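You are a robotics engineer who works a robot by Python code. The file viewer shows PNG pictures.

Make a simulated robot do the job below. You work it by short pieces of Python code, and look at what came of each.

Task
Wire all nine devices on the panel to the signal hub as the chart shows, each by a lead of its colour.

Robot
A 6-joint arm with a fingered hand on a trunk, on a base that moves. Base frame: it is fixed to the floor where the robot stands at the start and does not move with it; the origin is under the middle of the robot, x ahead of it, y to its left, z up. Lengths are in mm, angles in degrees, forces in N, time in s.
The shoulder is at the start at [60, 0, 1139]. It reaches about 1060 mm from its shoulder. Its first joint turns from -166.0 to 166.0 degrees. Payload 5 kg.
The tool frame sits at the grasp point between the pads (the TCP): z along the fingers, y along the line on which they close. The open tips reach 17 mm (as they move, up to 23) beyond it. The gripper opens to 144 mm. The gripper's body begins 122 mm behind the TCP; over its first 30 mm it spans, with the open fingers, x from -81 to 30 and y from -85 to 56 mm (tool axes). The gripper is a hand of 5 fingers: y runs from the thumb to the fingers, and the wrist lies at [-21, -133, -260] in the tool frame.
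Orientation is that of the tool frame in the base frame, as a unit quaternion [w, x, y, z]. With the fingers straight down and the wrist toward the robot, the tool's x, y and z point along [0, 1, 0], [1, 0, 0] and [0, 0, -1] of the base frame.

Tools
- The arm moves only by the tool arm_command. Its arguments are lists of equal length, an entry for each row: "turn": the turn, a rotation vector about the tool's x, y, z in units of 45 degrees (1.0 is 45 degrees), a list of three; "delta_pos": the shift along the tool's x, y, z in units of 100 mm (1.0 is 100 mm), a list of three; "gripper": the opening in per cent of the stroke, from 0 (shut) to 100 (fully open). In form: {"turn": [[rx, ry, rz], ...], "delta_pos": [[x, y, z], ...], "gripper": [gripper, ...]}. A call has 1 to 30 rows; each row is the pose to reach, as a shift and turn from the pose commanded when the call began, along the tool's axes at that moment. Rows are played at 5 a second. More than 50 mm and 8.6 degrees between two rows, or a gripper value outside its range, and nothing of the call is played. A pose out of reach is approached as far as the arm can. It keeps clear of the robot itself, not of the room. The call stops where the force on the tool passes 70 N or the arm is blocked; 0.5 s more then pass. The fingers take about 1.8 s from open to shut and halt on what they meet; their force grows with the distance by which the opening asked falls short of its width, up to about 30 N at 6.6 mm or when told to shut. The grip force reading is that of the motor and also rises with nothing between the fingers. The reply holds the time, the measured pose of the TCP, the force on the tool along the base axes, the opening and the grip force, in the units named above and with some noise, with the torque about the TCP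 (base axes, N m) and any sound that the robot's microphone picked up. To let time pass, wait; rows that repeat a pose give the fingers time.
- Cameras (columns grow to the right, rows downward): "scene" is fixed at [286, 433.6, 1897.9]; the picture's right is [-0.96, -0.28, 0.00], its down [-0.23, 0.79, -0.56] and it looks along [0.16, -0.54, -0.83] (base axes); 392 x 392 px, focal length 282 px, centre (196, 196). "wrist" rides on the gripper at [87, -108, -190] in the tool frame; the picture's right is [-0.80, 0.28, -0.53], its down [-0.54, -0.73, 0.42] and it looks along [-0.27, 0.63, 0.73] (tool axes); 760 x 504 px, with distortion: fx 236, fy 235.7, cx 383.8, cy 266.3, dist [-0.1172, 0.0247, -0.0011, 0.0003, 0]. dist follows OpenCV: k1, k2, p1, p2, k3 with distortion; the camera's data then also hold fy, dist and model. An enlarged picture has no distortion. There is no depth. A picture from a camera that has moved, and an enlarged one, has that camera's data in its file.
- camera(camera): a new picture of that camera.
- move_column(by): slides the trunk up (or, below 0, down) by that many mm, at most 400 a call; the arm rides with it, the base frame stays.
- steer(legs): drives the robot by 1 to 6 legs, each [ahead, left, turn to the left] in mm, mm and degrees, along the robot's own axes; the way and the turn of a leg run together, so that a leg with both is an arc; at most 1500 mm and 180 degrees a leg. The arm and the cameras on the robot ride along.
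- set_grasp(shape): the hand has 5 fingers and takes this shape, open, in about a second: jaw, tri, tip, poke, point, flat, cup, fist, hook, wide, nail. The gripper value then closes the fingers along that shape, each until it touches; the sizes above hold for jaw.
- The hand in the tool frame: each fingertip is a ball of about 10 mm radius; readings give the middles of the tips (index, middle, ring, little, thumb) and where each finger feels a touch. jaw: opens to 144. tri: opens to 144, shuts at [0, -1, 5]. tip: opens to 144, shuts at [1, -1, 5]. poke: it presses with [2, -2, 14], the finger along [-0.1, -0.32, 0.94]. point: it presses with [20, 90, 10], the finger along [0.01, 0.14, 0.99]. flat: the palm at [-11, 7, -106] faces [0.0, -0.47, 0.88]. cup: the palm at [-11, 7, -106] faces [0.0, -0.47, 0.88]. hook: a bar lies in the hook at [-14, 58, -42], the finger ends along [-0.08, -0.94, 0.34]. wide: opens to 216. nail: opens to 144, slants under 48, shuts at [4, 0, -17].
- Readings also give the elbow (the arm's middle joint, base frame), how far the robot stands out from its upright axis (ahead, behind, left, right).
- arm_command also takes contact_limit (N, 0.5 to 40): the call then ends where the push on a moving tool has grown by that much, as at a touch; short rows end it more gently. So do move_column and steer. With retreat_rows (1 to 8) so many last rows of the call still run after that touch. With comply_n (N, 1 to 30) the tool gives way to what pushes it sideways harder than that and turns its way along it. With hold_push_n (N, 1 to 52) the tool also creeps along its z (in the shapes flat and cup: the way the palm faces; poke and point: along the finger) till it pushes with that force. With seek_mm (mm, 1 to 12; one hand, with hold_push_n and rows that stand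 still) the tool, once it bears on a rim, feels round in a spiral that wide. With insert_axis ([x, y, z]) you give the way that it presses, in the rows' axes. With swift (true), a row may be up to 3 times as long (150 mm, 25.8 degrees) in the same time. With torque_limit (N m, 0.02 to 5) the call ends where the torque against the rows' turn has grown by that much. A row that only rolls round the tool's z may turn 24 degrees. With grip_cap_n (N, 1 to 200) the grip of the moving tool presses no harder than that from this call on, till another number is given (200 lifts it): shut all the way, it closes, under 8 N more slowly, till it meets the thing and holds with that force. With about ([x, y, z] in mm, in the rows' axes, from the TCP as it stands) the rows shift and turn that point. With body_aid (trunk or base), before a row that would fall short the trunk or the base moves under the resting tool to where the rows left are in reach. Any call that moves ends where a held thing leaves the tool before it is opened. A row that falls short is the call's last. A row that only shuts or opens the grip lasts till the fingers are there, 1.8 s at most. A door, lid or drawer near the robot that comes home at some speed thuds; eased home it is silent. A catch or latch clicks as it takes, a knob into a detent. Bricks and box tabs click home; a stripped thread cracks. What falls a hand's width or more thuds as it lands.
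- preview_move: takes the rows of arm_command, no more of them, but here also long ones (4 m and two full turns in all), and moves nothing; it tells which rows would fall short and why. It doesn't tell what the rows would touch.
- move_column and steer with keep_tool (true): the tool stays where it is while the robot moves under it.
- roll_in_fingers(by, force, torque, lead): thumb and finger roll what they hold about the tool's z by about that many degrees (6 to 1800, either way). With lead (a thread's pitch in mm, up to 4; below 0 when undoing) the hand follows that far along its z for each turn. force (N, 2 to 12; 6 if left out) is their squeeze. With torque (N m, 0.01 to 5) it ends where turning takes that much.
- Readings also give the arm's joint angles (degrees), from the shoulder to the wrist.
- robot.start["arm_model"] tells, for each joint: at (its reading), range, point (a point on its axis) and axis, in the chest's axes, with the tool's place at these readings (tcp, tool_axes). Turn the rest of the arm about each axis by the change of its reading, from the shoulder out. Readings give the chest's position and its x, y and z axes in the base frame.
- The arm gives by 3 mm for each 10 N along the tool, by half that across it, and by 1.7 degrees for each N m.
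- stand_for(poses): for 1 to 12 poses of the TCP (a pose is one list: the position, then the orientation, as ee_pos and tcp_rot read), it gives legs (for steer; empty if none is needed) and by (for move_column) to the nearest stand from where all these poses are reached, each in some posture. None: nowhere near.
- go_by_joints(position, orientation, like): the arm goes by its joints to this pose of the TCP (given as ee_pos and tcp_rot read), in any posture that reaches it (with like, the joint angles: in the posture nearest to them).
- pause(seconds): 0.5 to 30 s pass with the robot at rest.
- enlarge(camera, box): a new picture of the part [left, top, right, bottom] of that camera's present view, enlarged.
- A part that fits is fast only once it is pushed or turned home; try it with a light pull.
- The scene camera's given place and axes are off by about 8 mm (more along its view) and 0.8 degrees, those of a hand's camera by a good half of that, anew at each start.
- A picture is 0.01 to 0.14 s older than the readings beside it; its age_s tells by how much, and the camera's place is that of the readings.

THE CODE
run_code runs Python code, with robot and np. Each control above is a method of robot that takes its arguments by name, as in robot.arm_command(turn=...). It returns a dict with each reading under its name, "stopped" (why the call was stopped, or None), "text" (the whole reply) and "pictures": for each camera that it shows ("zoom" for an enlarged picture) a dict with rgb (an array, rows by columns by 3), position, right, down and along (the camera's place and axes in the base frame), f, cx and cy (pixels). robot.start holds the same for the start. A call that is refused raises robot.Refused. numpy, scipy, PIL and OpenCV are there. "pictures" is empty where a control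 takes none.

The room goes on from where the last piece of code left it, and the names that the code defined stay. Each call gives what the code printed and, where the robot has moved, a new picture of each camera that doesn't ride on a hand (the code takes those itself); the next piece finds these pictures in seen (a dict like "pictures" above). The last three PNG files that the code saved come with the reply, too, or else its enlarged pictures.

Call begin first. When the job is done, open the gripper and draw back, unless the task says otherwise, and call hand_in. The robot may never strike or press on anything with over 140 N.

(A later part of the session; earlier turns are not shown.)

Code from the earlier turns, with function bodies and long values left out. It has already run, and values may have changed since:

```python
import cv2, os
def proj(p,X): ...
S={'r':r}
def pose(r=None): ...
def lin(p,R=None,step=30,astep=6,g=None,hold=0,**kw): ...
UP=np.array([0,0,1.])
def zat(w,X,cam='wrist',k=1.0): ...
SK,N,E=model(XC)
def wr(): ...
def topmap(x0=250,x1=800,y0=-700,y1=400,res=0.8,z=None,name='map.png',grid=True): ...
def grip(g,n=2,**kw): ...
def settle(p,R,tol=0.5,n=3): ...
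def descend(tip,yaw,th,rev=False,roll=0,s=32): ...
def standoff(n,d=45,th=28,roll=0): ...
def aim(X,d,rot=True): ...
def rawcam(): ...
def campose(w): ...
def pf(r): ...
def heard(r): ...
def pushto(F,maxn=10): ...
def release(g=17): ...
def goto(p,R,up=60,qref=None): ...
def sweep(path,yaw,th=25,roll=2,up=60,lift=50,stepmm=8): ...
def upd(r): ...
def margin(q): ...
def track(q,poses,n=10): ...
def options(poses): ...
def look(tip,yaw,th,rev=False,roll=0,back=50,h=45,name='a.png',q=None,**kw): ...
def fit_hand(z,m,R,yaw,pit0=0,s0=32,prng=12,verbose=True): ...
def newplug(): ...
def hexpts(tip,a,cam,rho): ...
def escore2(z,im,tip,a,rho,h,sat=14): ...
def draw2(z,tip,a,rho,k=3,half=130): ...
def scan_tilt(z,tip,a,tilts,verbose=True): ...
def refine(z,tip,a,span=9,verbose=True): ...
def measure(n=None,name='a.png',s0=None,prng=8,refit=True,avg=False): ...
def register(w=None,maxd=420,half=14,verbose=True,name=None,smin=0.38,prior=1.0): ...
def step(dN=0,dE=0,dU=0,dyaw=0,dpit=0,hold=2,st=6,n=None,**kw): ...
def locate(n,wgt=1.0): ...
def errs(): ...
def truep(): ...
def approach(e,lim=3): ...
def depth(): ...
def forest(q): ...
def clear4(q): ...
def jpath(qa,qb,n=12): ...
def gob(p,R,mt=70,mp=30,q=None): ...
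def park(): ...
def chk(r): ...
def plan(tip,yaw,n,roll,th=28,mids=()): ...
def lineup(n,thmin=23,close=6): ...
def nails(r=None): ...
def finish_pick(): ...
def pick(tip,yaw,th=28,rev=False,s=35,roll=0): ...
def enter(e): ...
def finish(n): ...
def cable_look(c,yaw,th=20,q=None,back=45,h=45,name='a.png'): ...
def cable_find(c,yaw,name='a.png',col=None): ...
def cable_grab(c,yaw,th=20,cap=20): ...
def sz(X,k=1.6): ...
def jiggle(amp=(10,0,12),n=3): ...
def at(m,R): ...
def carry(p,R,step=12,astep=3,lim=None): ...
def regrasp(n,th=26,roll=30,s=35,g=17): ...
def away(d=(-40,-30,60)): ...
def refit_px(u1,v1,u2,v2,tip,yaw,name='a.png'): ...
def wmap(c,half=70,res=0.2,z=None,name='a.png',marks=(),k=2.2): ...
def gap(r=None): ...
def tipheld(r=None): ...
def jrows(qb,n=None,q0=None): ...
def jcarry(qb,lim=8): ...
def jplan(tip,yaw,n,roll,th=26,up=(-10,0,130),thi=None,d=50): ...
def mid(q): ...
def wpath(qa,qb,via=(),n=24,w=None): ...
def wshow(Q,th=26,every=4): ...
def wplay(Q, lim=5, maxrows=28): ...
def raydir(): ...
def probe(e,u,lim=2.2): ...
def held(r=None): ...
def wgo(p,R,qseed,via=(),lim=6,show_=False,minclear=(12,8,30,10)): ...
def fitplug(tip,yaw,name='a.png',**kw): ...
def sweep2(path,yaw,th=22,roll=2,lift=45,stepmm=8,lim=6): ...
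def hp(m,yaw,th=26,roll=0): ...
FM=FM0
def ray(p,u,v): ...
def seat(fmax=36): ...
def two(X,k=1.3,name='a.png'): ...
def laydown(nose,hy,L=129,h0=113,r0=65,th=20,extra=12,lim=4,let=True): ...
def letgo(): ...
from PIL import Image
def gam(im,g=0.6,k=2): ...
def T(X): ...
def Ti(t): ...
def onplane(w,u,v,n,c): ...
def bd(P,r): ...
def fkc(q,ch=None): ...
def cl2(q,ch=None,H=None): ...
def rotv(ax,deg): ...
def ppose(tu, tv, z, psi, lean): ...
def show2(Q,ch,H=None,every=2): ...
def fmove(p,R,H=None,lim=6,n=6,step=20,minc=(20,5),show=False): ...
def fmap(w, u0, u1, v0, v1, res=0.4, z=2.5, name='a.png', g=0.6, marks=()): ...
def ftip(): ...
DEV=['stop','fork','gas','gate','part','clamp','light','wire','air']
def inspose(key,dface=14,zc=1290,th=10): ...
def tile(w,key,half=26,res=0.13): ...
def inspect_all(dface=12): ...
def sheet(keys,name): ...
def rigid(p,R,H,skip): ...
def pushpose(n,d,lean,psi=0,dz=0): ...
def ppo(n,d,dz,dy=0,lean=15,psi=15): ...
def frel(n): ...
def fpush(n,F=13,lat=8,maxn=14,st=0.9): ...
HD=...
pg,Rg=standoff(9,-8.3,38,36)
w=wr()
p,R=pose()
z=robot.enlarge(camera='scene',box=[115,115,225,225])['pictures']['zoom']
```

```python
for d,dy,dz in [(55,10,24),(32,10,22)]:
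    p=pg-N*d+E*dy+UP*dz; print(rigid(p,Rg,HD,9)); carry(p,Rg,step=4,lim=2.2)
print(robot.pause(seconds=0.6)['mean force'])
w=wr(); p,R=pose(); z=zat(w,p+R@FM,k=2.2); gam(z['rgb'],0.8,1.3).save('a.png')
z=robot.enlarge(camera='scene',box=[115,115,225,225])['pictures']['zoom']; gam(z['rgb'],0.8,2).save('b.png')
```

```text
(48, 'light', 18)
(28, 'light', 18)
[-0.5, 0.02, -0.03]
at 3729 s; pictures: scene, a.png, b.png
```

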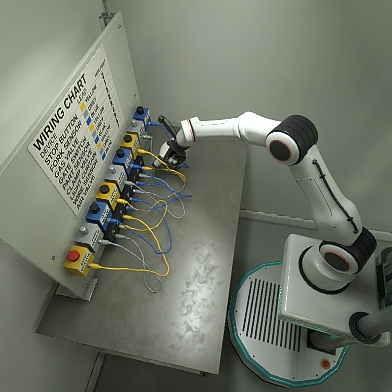

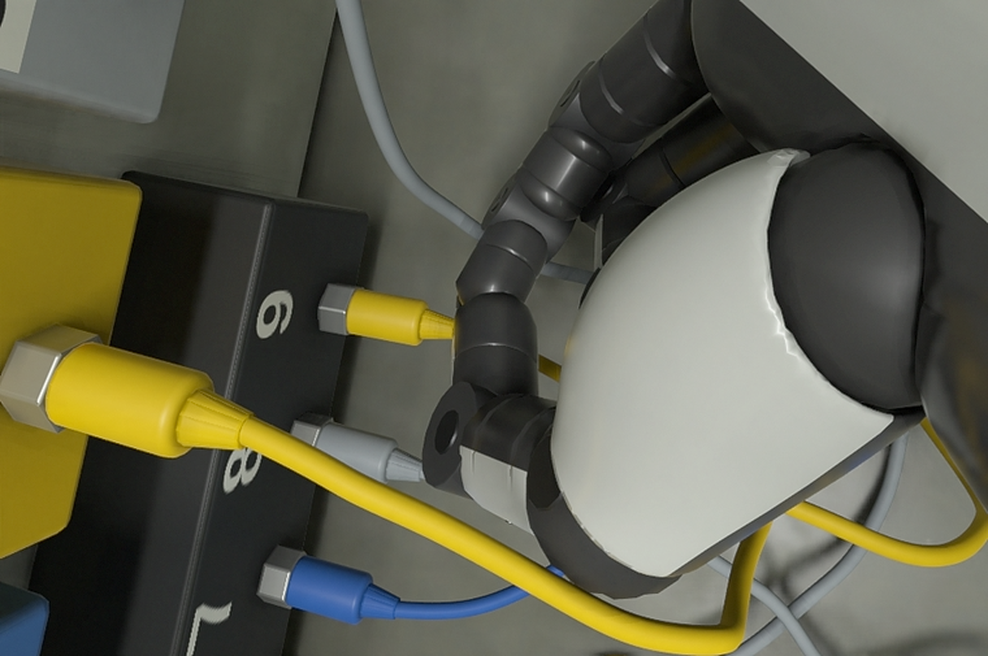

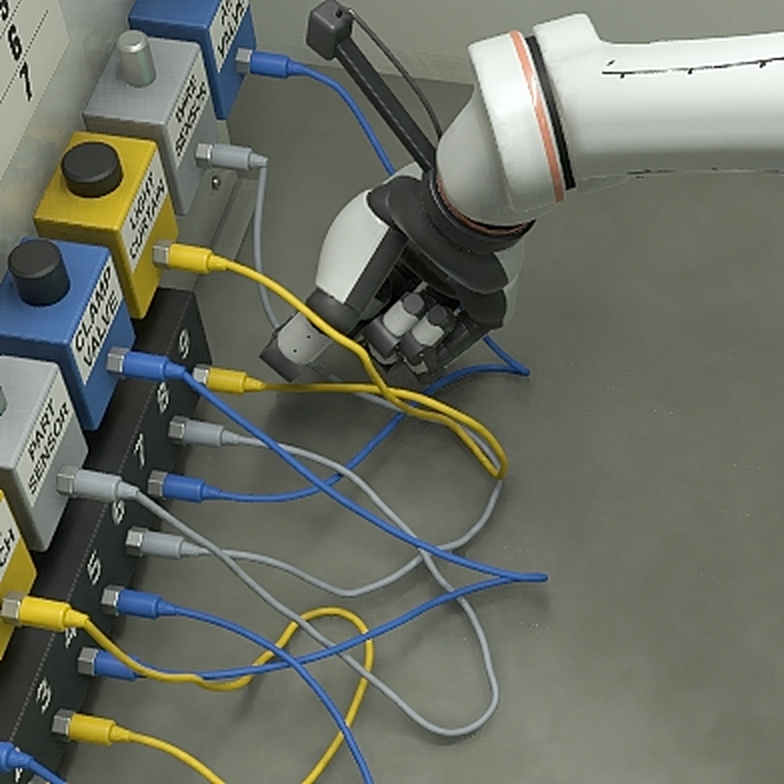

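```python
grip(15,n=4)
carry(pg-Rg[:,2]*18,Rg,step=3,lim=2.2)
print(robot.pause(seconds=0.6)['mean force'],S['r'].get('touch'))
w=wr(); p,R=pose(); z=zat(w,p+R@FM,k=1.3); im=np.array(gam(z['rgb'],0.8,1.5))
for d in (0,10,25,33,44):
    uv=proj(z,np.array(SK[9])-N*d)*1.5; cv2.circle(im,(int(uv[0]),int(uv[1])),3,(255,0,0),-1)
Image.fromarray(im).save('a.png')
z=robot.enlarge(camera='scene',box=[120,130,200,210])['pictures']['zoom']; gam(z['rgb'],0.8,2).save('b.png')
```

```text
[-0.75, -0.54, 0.52] None
at 3734 s; pictures: scene, a.png, b.png
```

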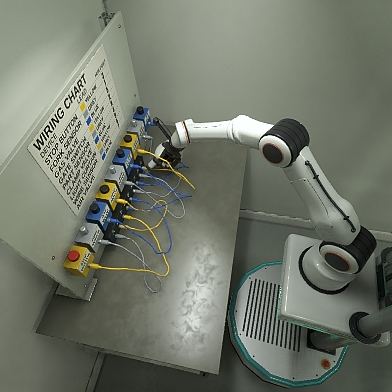

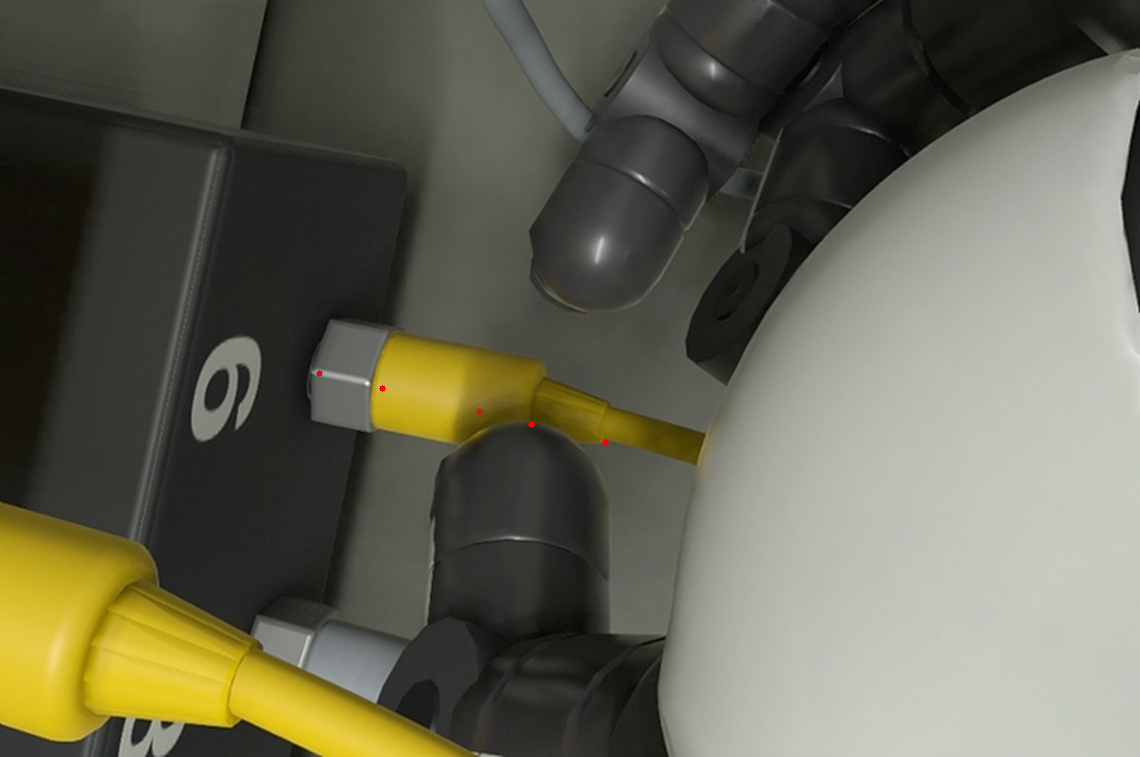

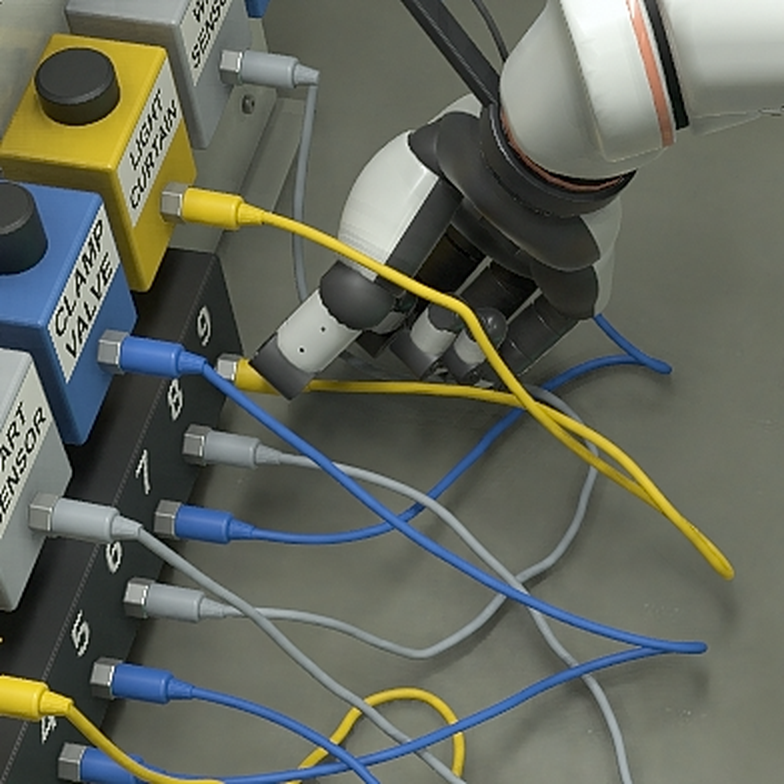

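```python
def fm_():
    r=robot.pause(seconds=0.6); upd(r); f=np.array(r['mean force']); return np.array([f@N,f@E,f[2]])
def shot9(name='a.png',k=1.0):
    w=wr(); z=zat(w,np.array(SK[9])-N*14,k=k); gam(z['rgb'],0.7,1.5).save(name)
pc=pg+E*0.8
r=lin(pc,Rg,step=2,contact_limit=2.5); print(r['stopped'],fm_(),S['r'].get('touch'),pose()[0]-pc)
f0=fm_()
grip(0,n=6,grip_cap_n=6); print(fm_(),S['r'].get('touch'),S['r']['gripper_width'],S['r']['gripper_force'])
shot9()
```

```text
None [-0.31  0.53  1.28] None [ 1.08 -0.57 -1.48]
[-1.08  1.28  0.25] [[2.3, 5.5, -11.5], None, None, None, [1.2, -8.1, -13.5]] 6.8 6.4
at 3740 s; pictures: scene, a.png
```

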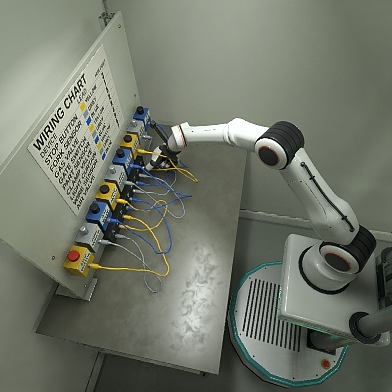

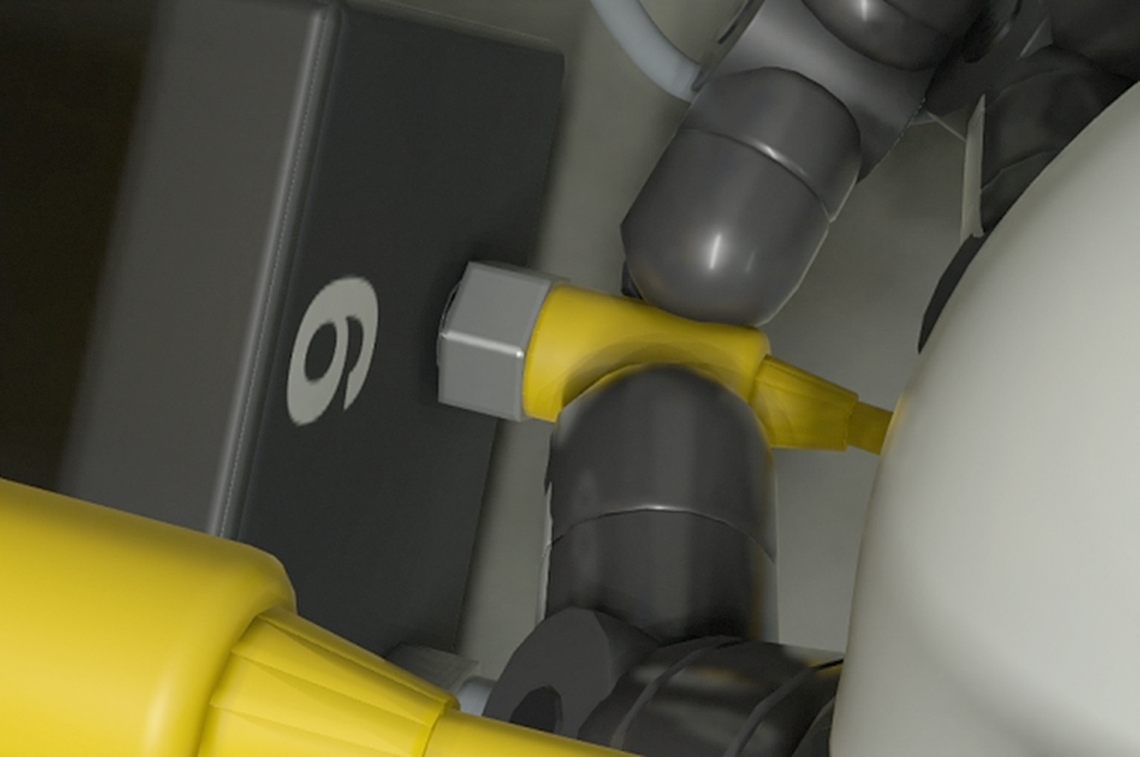

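```python
grip(0,n=3,grip_cap_n=30); f=fm_(); print(f,S['r']['gripper_force'])
def cpush(pc,R,F,f0,maxn=18,st=0.8):
    for i in range(maxn):
        f=fm_()-f0
        if -f[0]>=F: break
        pc=pc+N*st+E*np.clip(0.15*f[1],-0.5,0.5)+UP*np.clip(0.15*f[2],-0.5,0.5)
        r=lin(pc,R,step=2,hold=1)
        snd=[l for l in r['text'].split('\n') if 'heard' in l]
        print(i,np.round(f,1),round((pose()[0]-pg)@N,1),snd,end=' | ')
    print('end',np.round(f,1))
    return pc
pc=cpush(pc,Rg,20,np.array([0,0,0.5]))
shot9()
```

```text
[-0.8   1.82  0.25] 18.1
0 [-1.3  2.1  0.4] -0.1 [] | 1 [-3.5  2.7 -1. ] 0.5 [] | 2 [-8.8  3.5 -0.8] 2.2 [] | 3 [-10.6   2.8  -1.1] 1.7 [] | 4 [-12.6   0.1   0.4] 2.9 [] | 5 [-17.8  -4.2   1.1] 3.2 [] | 6 [-19.9  -4.4   1. ] 4.7 [] | end [-21.5  -2.7   2.4]
at 3751 s; pictures: scene, a.png
```

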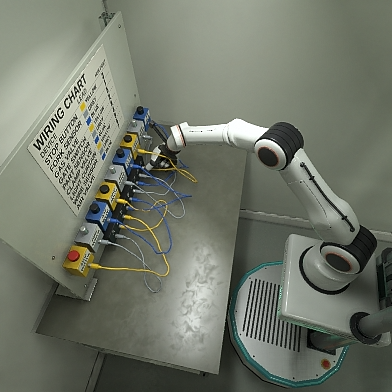

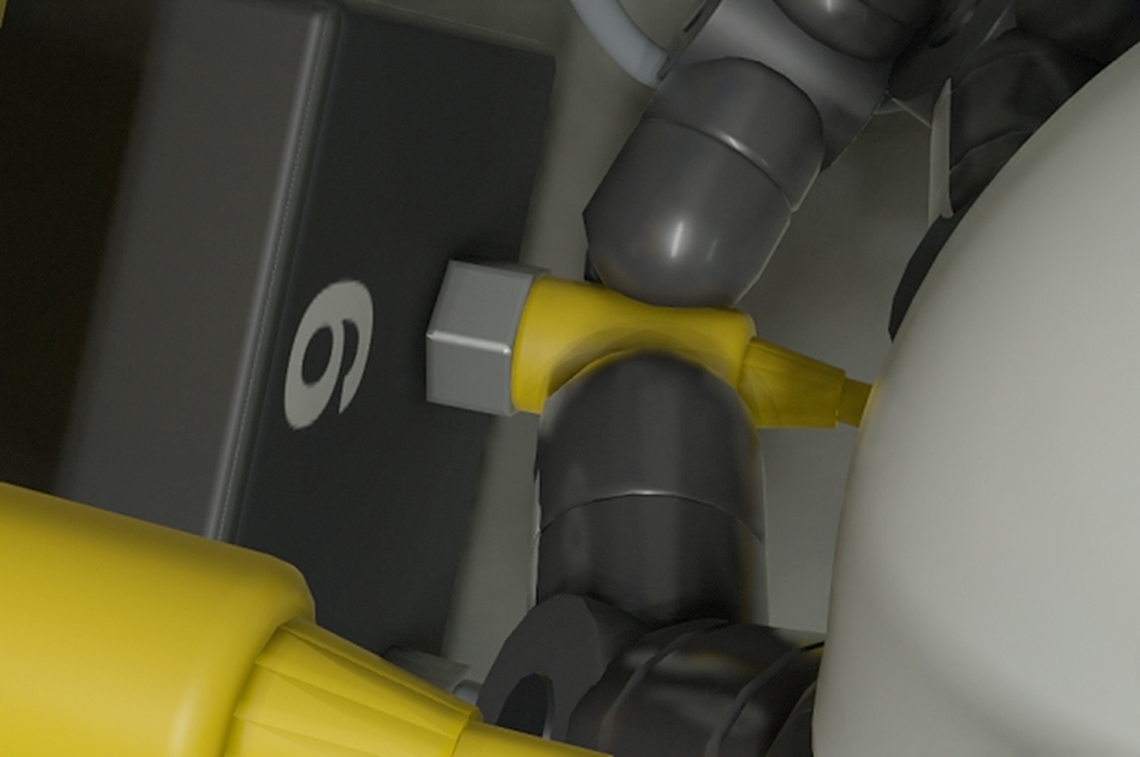

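```python
fb=np.array([0,0,0.5])
for i in range(3):
    f=fm_()-fb; pc=pc+N*np.clip(0.15*(21+f[0]),-0.5,0.5)+E*np.clip(0.12*f[1],-0.5,0.5)+UP*np.clip(0.12*f[2],-0.5,0.5); r=lin(pc,Rg,step=2,hold=1); print(np.round(f,1),[l for l in r['text'].split('\n') if 'heard' in l],end=' | ')
print(); shot9('b.png')
for i in range(12):
    f=fm_()-fb; print(np.round(f,1),end=' ')
    if -f[0]<7: break
    pc=pc-N*min(0.7,0.12*(-f[0]-4))+E*np.clip(0.12*f[1],-0.4,0.4)+UP*np.clip(0.12*f[2],-0.4,0.4); lin(pc,Rg,step=2,hold=1)
grip(0,n=2,grip_cap_n=8)
grip(15,n=5); print('\n',fm_(),S['r'].get('touch'))
shot9()
```

```text
[-21.4  -3.    2.3] [] | [-22.8   0.5   3.5] [] | [-22.9   1.    1.7] [] | 
[-22.6   1.5   2.1] [-20.6   1.9  -0.3] [-16.4   0.3   0.1] [-11.8  -0.1  -0.1] [-2.1  2.5 -3.4] 
 [0.12 0.2  0.22] None
at 3764 s; pictures: scene, b.png, a.png
```

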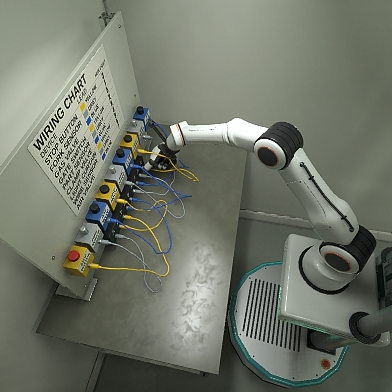

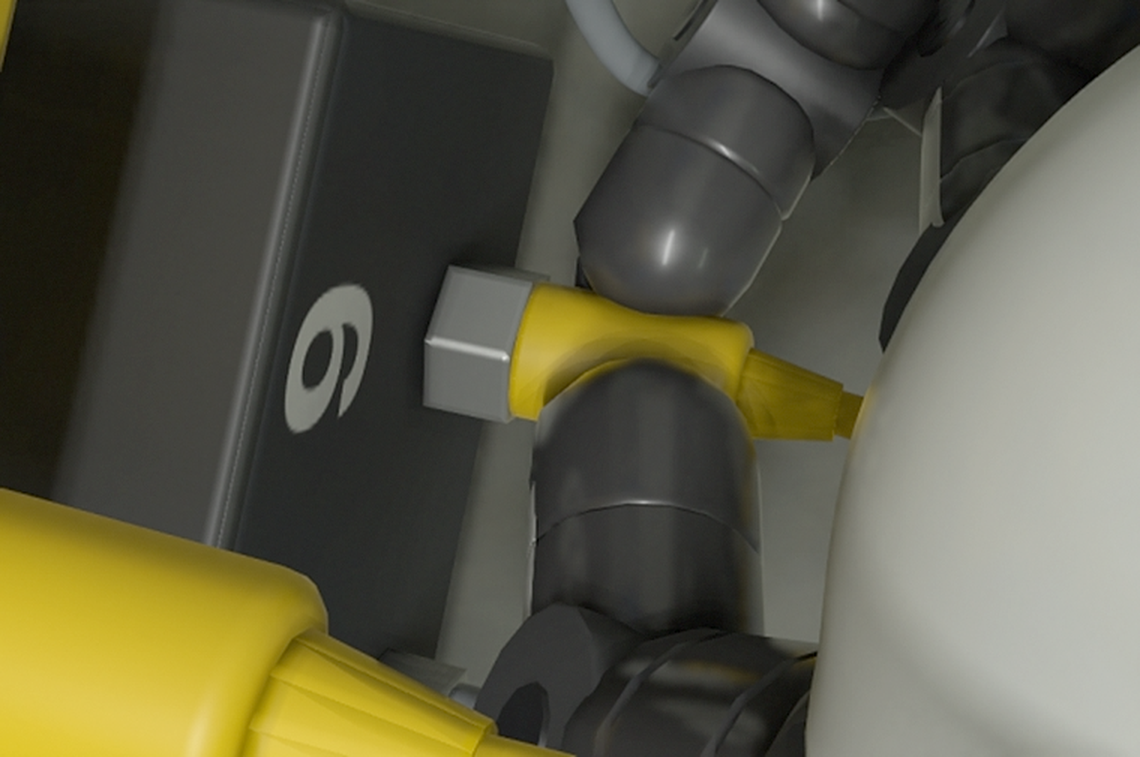

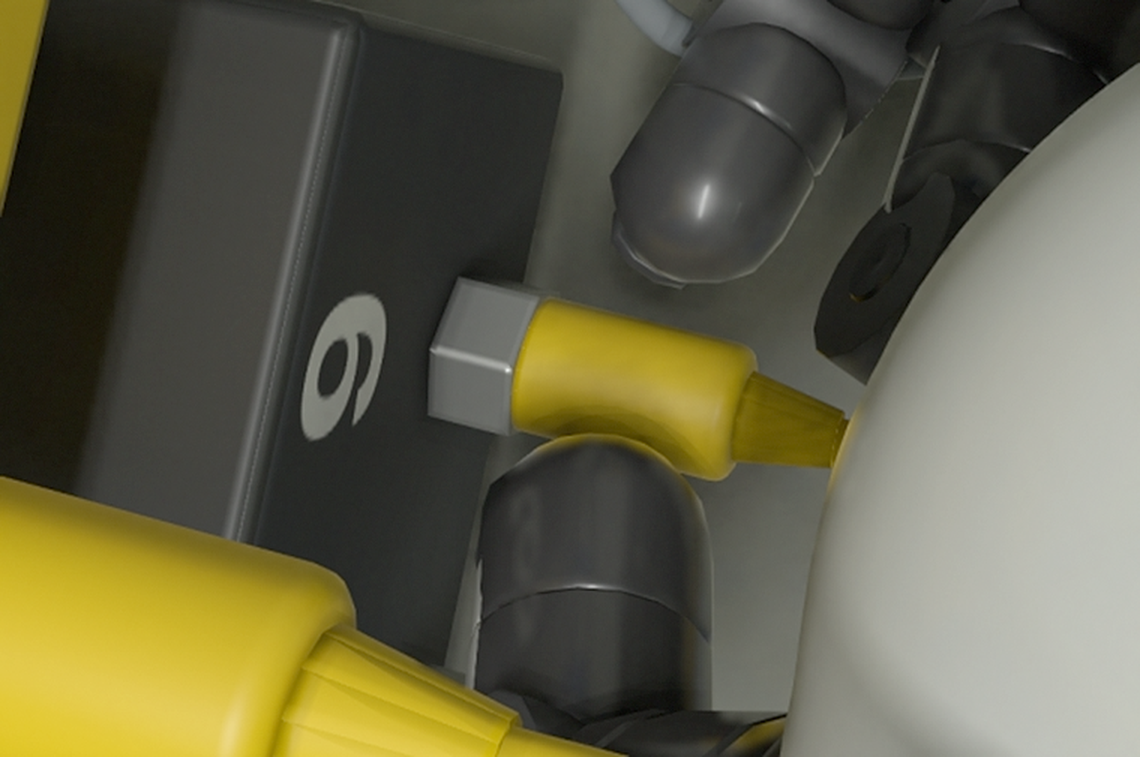

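```python
carry(pg-Rg[:,2]*20,Rg,step=3,lim=2.2)
carry(pg-N*32+E*10+UP*24,Rg,step=4,lim=2.2)
grip(0,n=4)
for d,dy,dz in [(55,10,26),(60,48,26)]:
    carry(pg-N*d+E*dy+UP*dz,Rg,step=4,lim=2.2)
z=robot.enlarge(camera='scene',box=[115,115,225,225])['pictures']['zoom']; gam(z['rgb'],0.8,2).save('a.png')
for d,dy,dz in [(66,56,70),(75,56,135)]:
    carry(pg-N*d+E*dy+UP*dz,Rg,step=5,lim=2.2)
z=robot.enlarge(camera='scene',box=[115,115,225,225])['pictures']['zoom']; gam(z['rgb'],0.8,2).save('b.png')
```

```text
at 3780 s; pictures: scene, a.png, b.png
```

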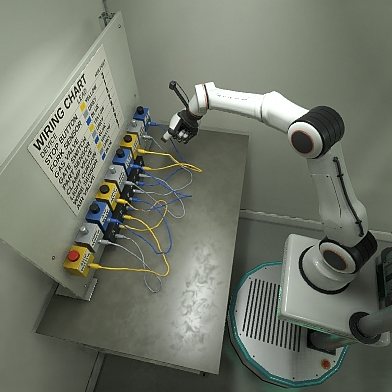

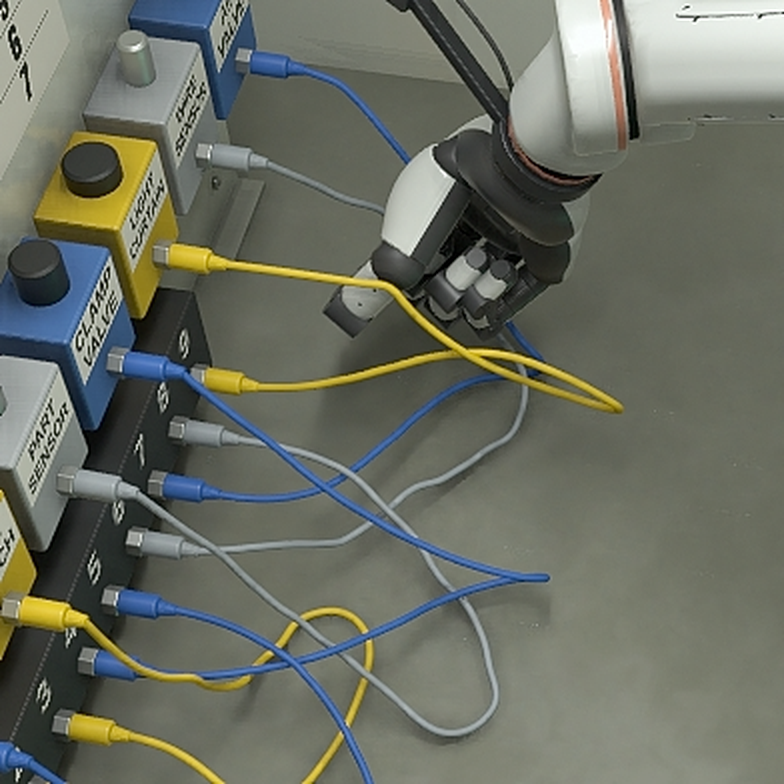

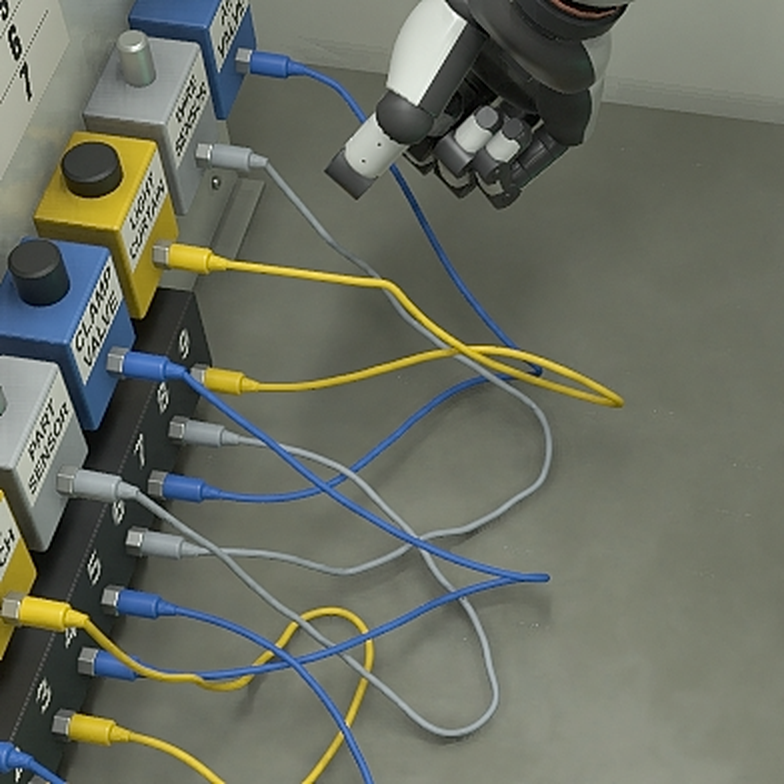

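```python
p,R=pose(); carry(p+[-30,0,90],R,step=10,lim=4)
p,R=inspose('wire',12); carry(p+[-70,30,50],R,step=15)
TL=inspect_all()
sheet(DEV,'a.png'); sheet(list(range(1,10)),'b.png')
```

```text
at 3810 s; pictures: scene, a.png, b.png
```

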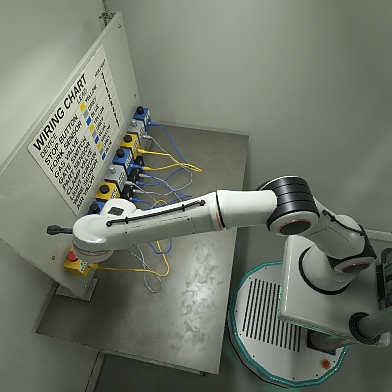

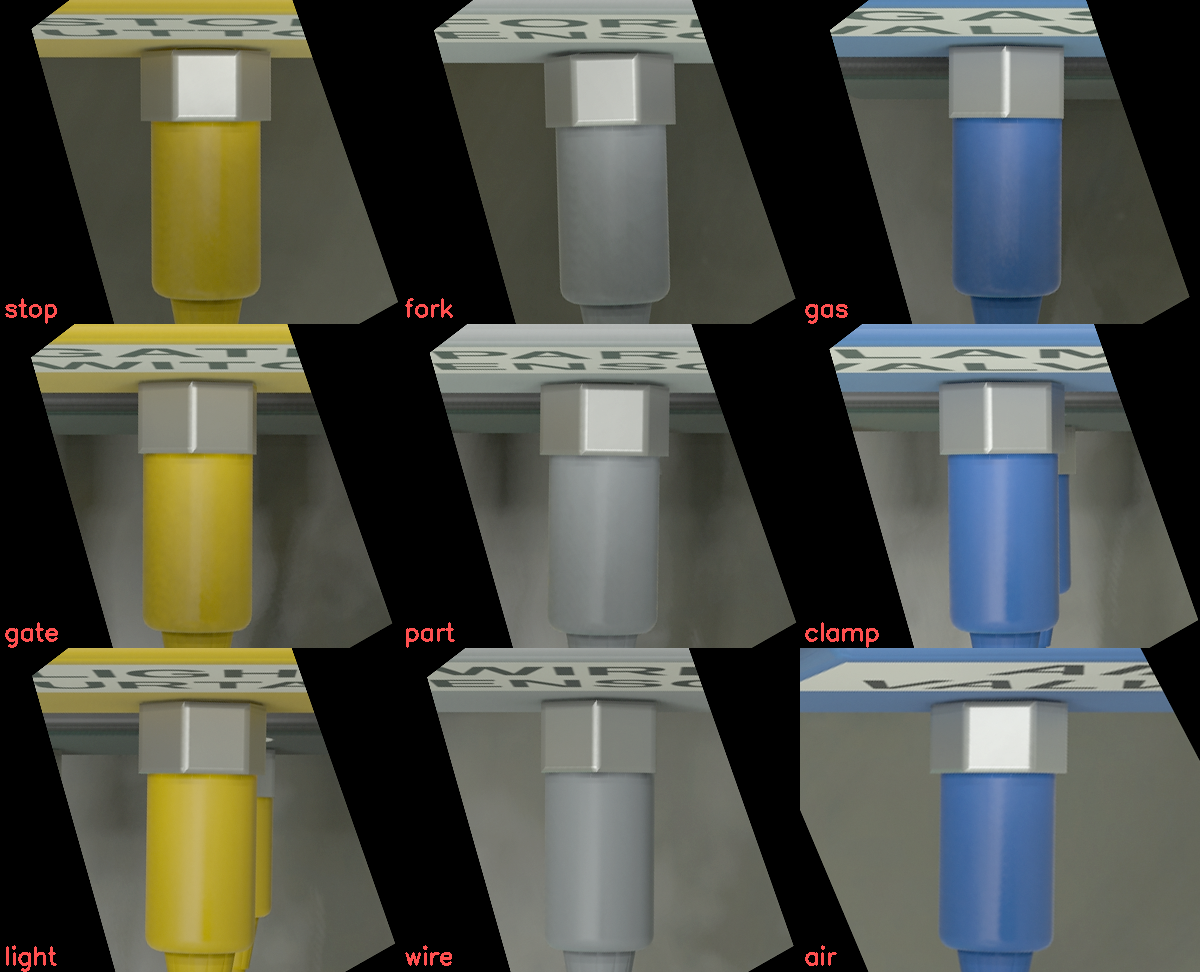

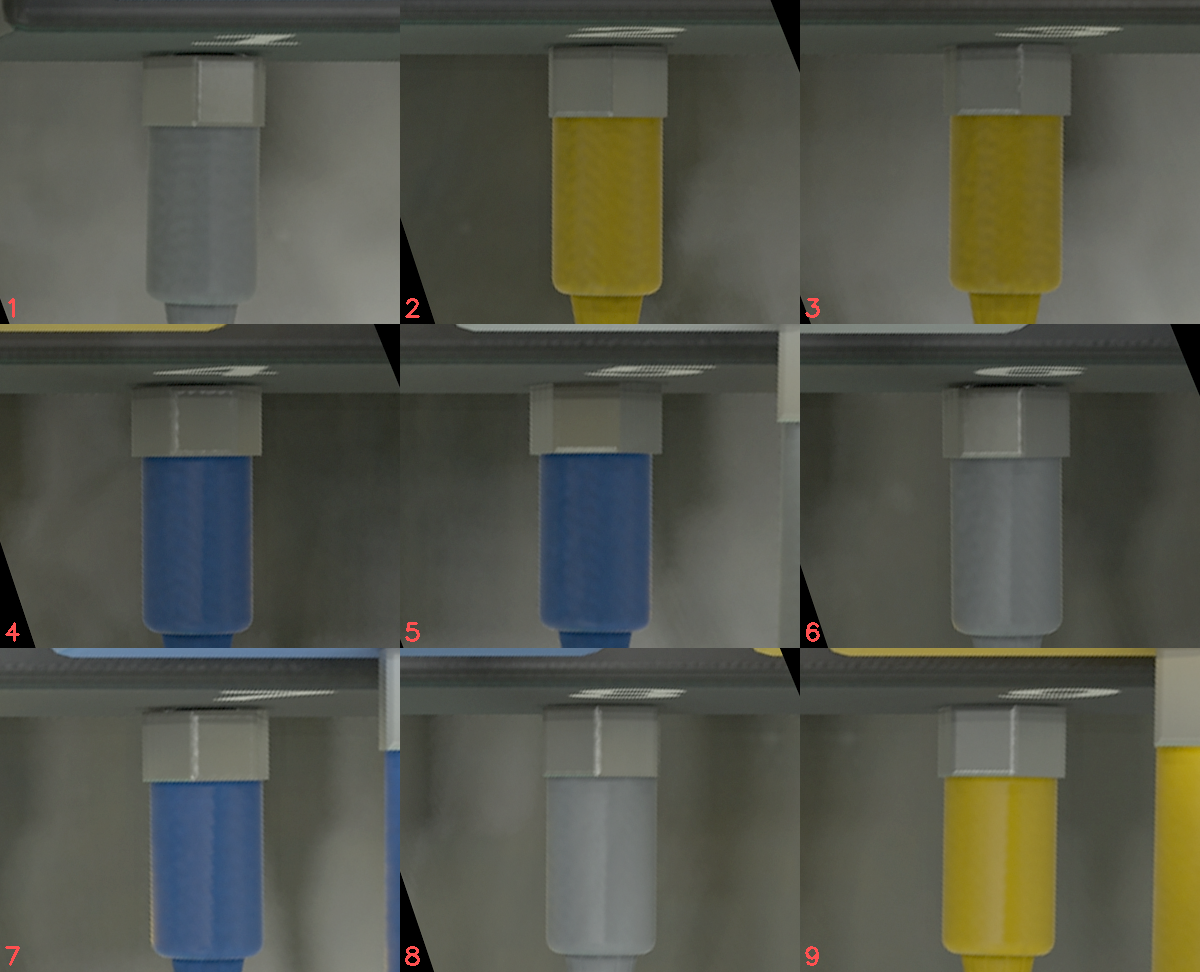

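```python
p,R=pose(); carry(p+[-150,-120,90],R,step=20)
park()
r=robot.set_grasp(shape='jaw'); upd(r)
r=robot.arm_command(turn=[[0,0,0]]*3,delta_pos=[[0,0,0]]*3,gripper=[100]*3); upd(r)
r=robot.pause(seconds=3); print(r['ee_pos'],r['gripper_width'],r['mean force'])
z=robot.enlarge(camera='scene',box=[25,50,135,215])['pictures']['zoom']; gam(z['rgb'],0.9,2.2).save('a.png')
z=robot.enlarge(camera='scene',box=[55,95,225,300])['pictures']['zoom']; gam(z['rgb'],0.9,3).save('b.png')
topmap(430,900,-680,280,res=0.62)
```

```text
[224.5, -584.8, 1303.4] 134.0 [0.12, 0.05, -0.04]
at 3829 s; pictures: scene, a.png, b.png, map.png
```

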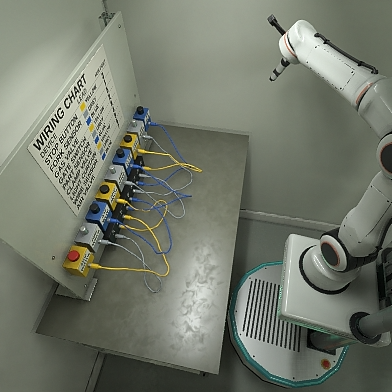

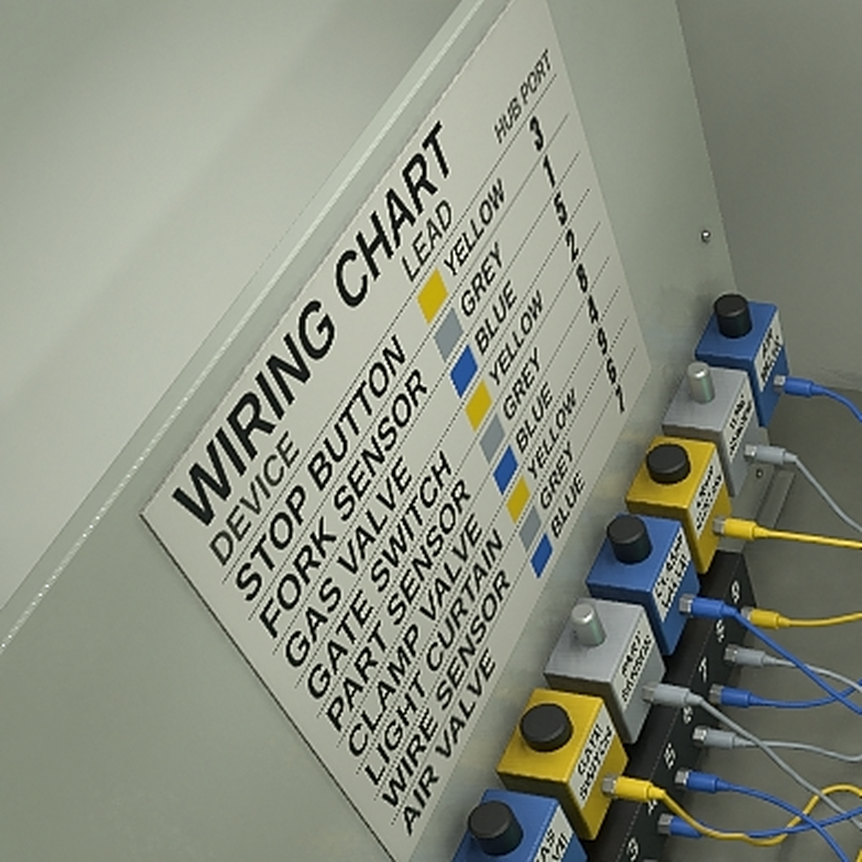

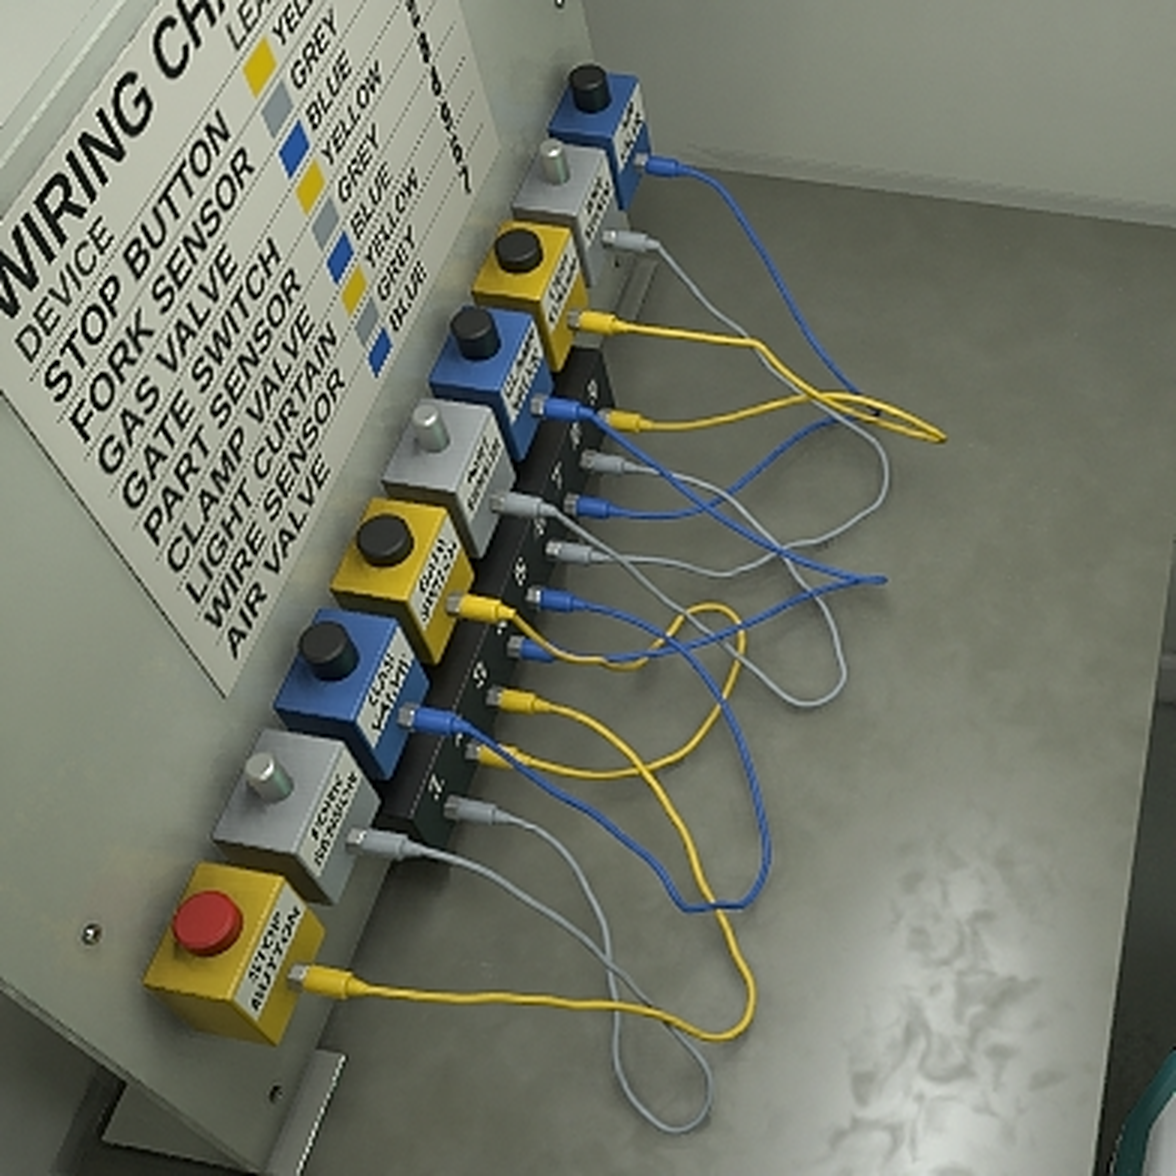

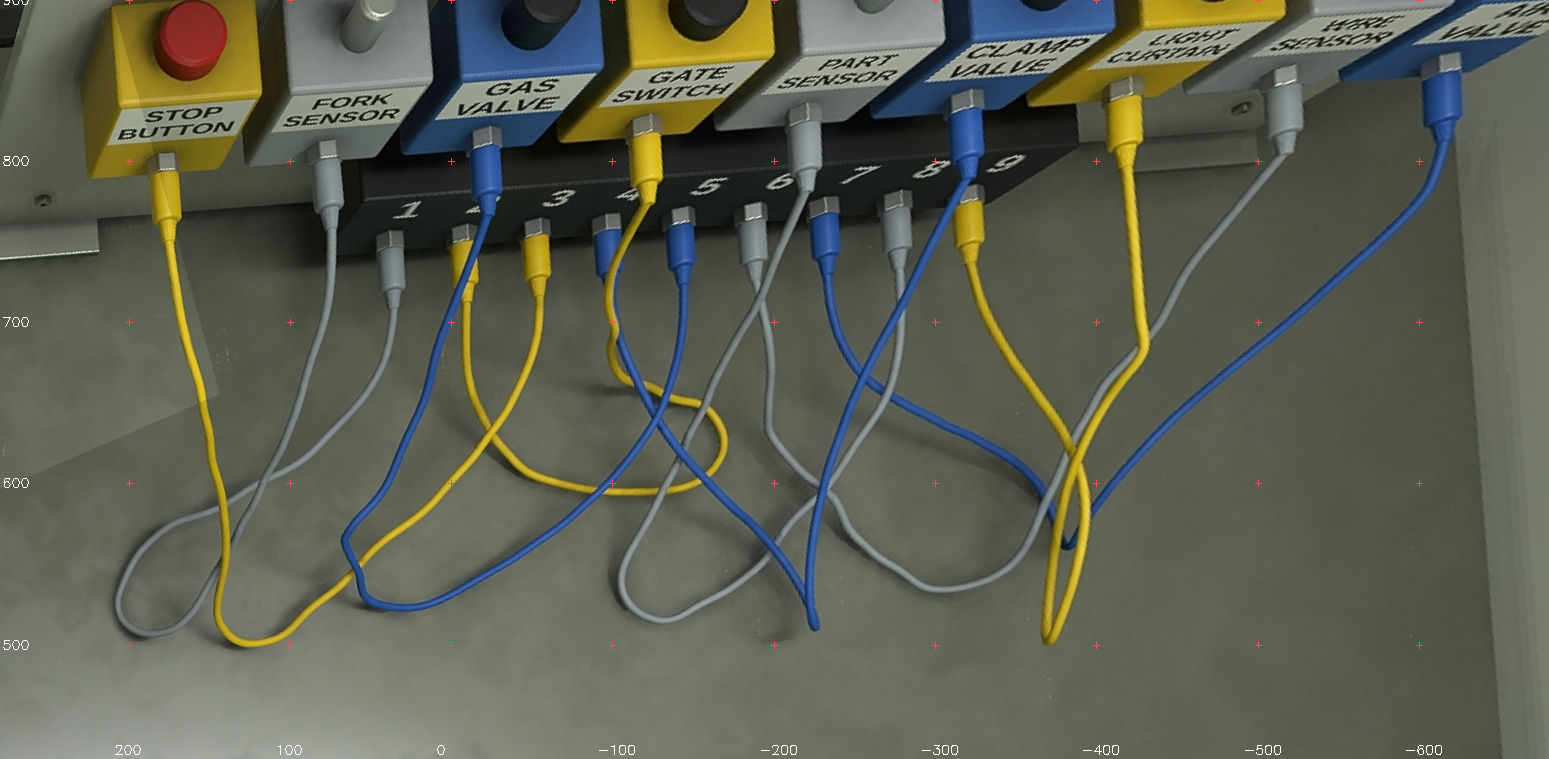

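```python
p,R=pose(); lin(p+[0,90,0],R,step=15)
r=robot.arm_command(turn=[[0,0,0]]*4,delta_pos=[[0,0,0]]*4,gripper=[100]*4)
r=robot.pause(seconds=2); print(r['ee_pos'],r['gripper_width'],r['mean force'],r.get('touch'))
```

```text
[225.1, -495.6, 1302.3] 136.7 [-0.07, -0.06, 0.05] None
at 3836 s; pictures: scene
```

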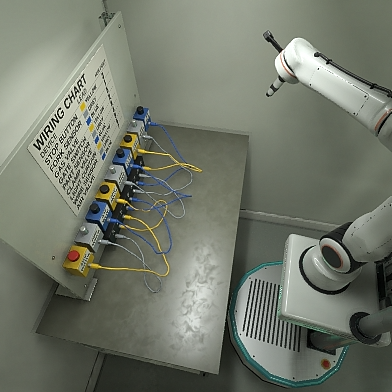

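Request:
hand_in()

```text
Handed in.
```

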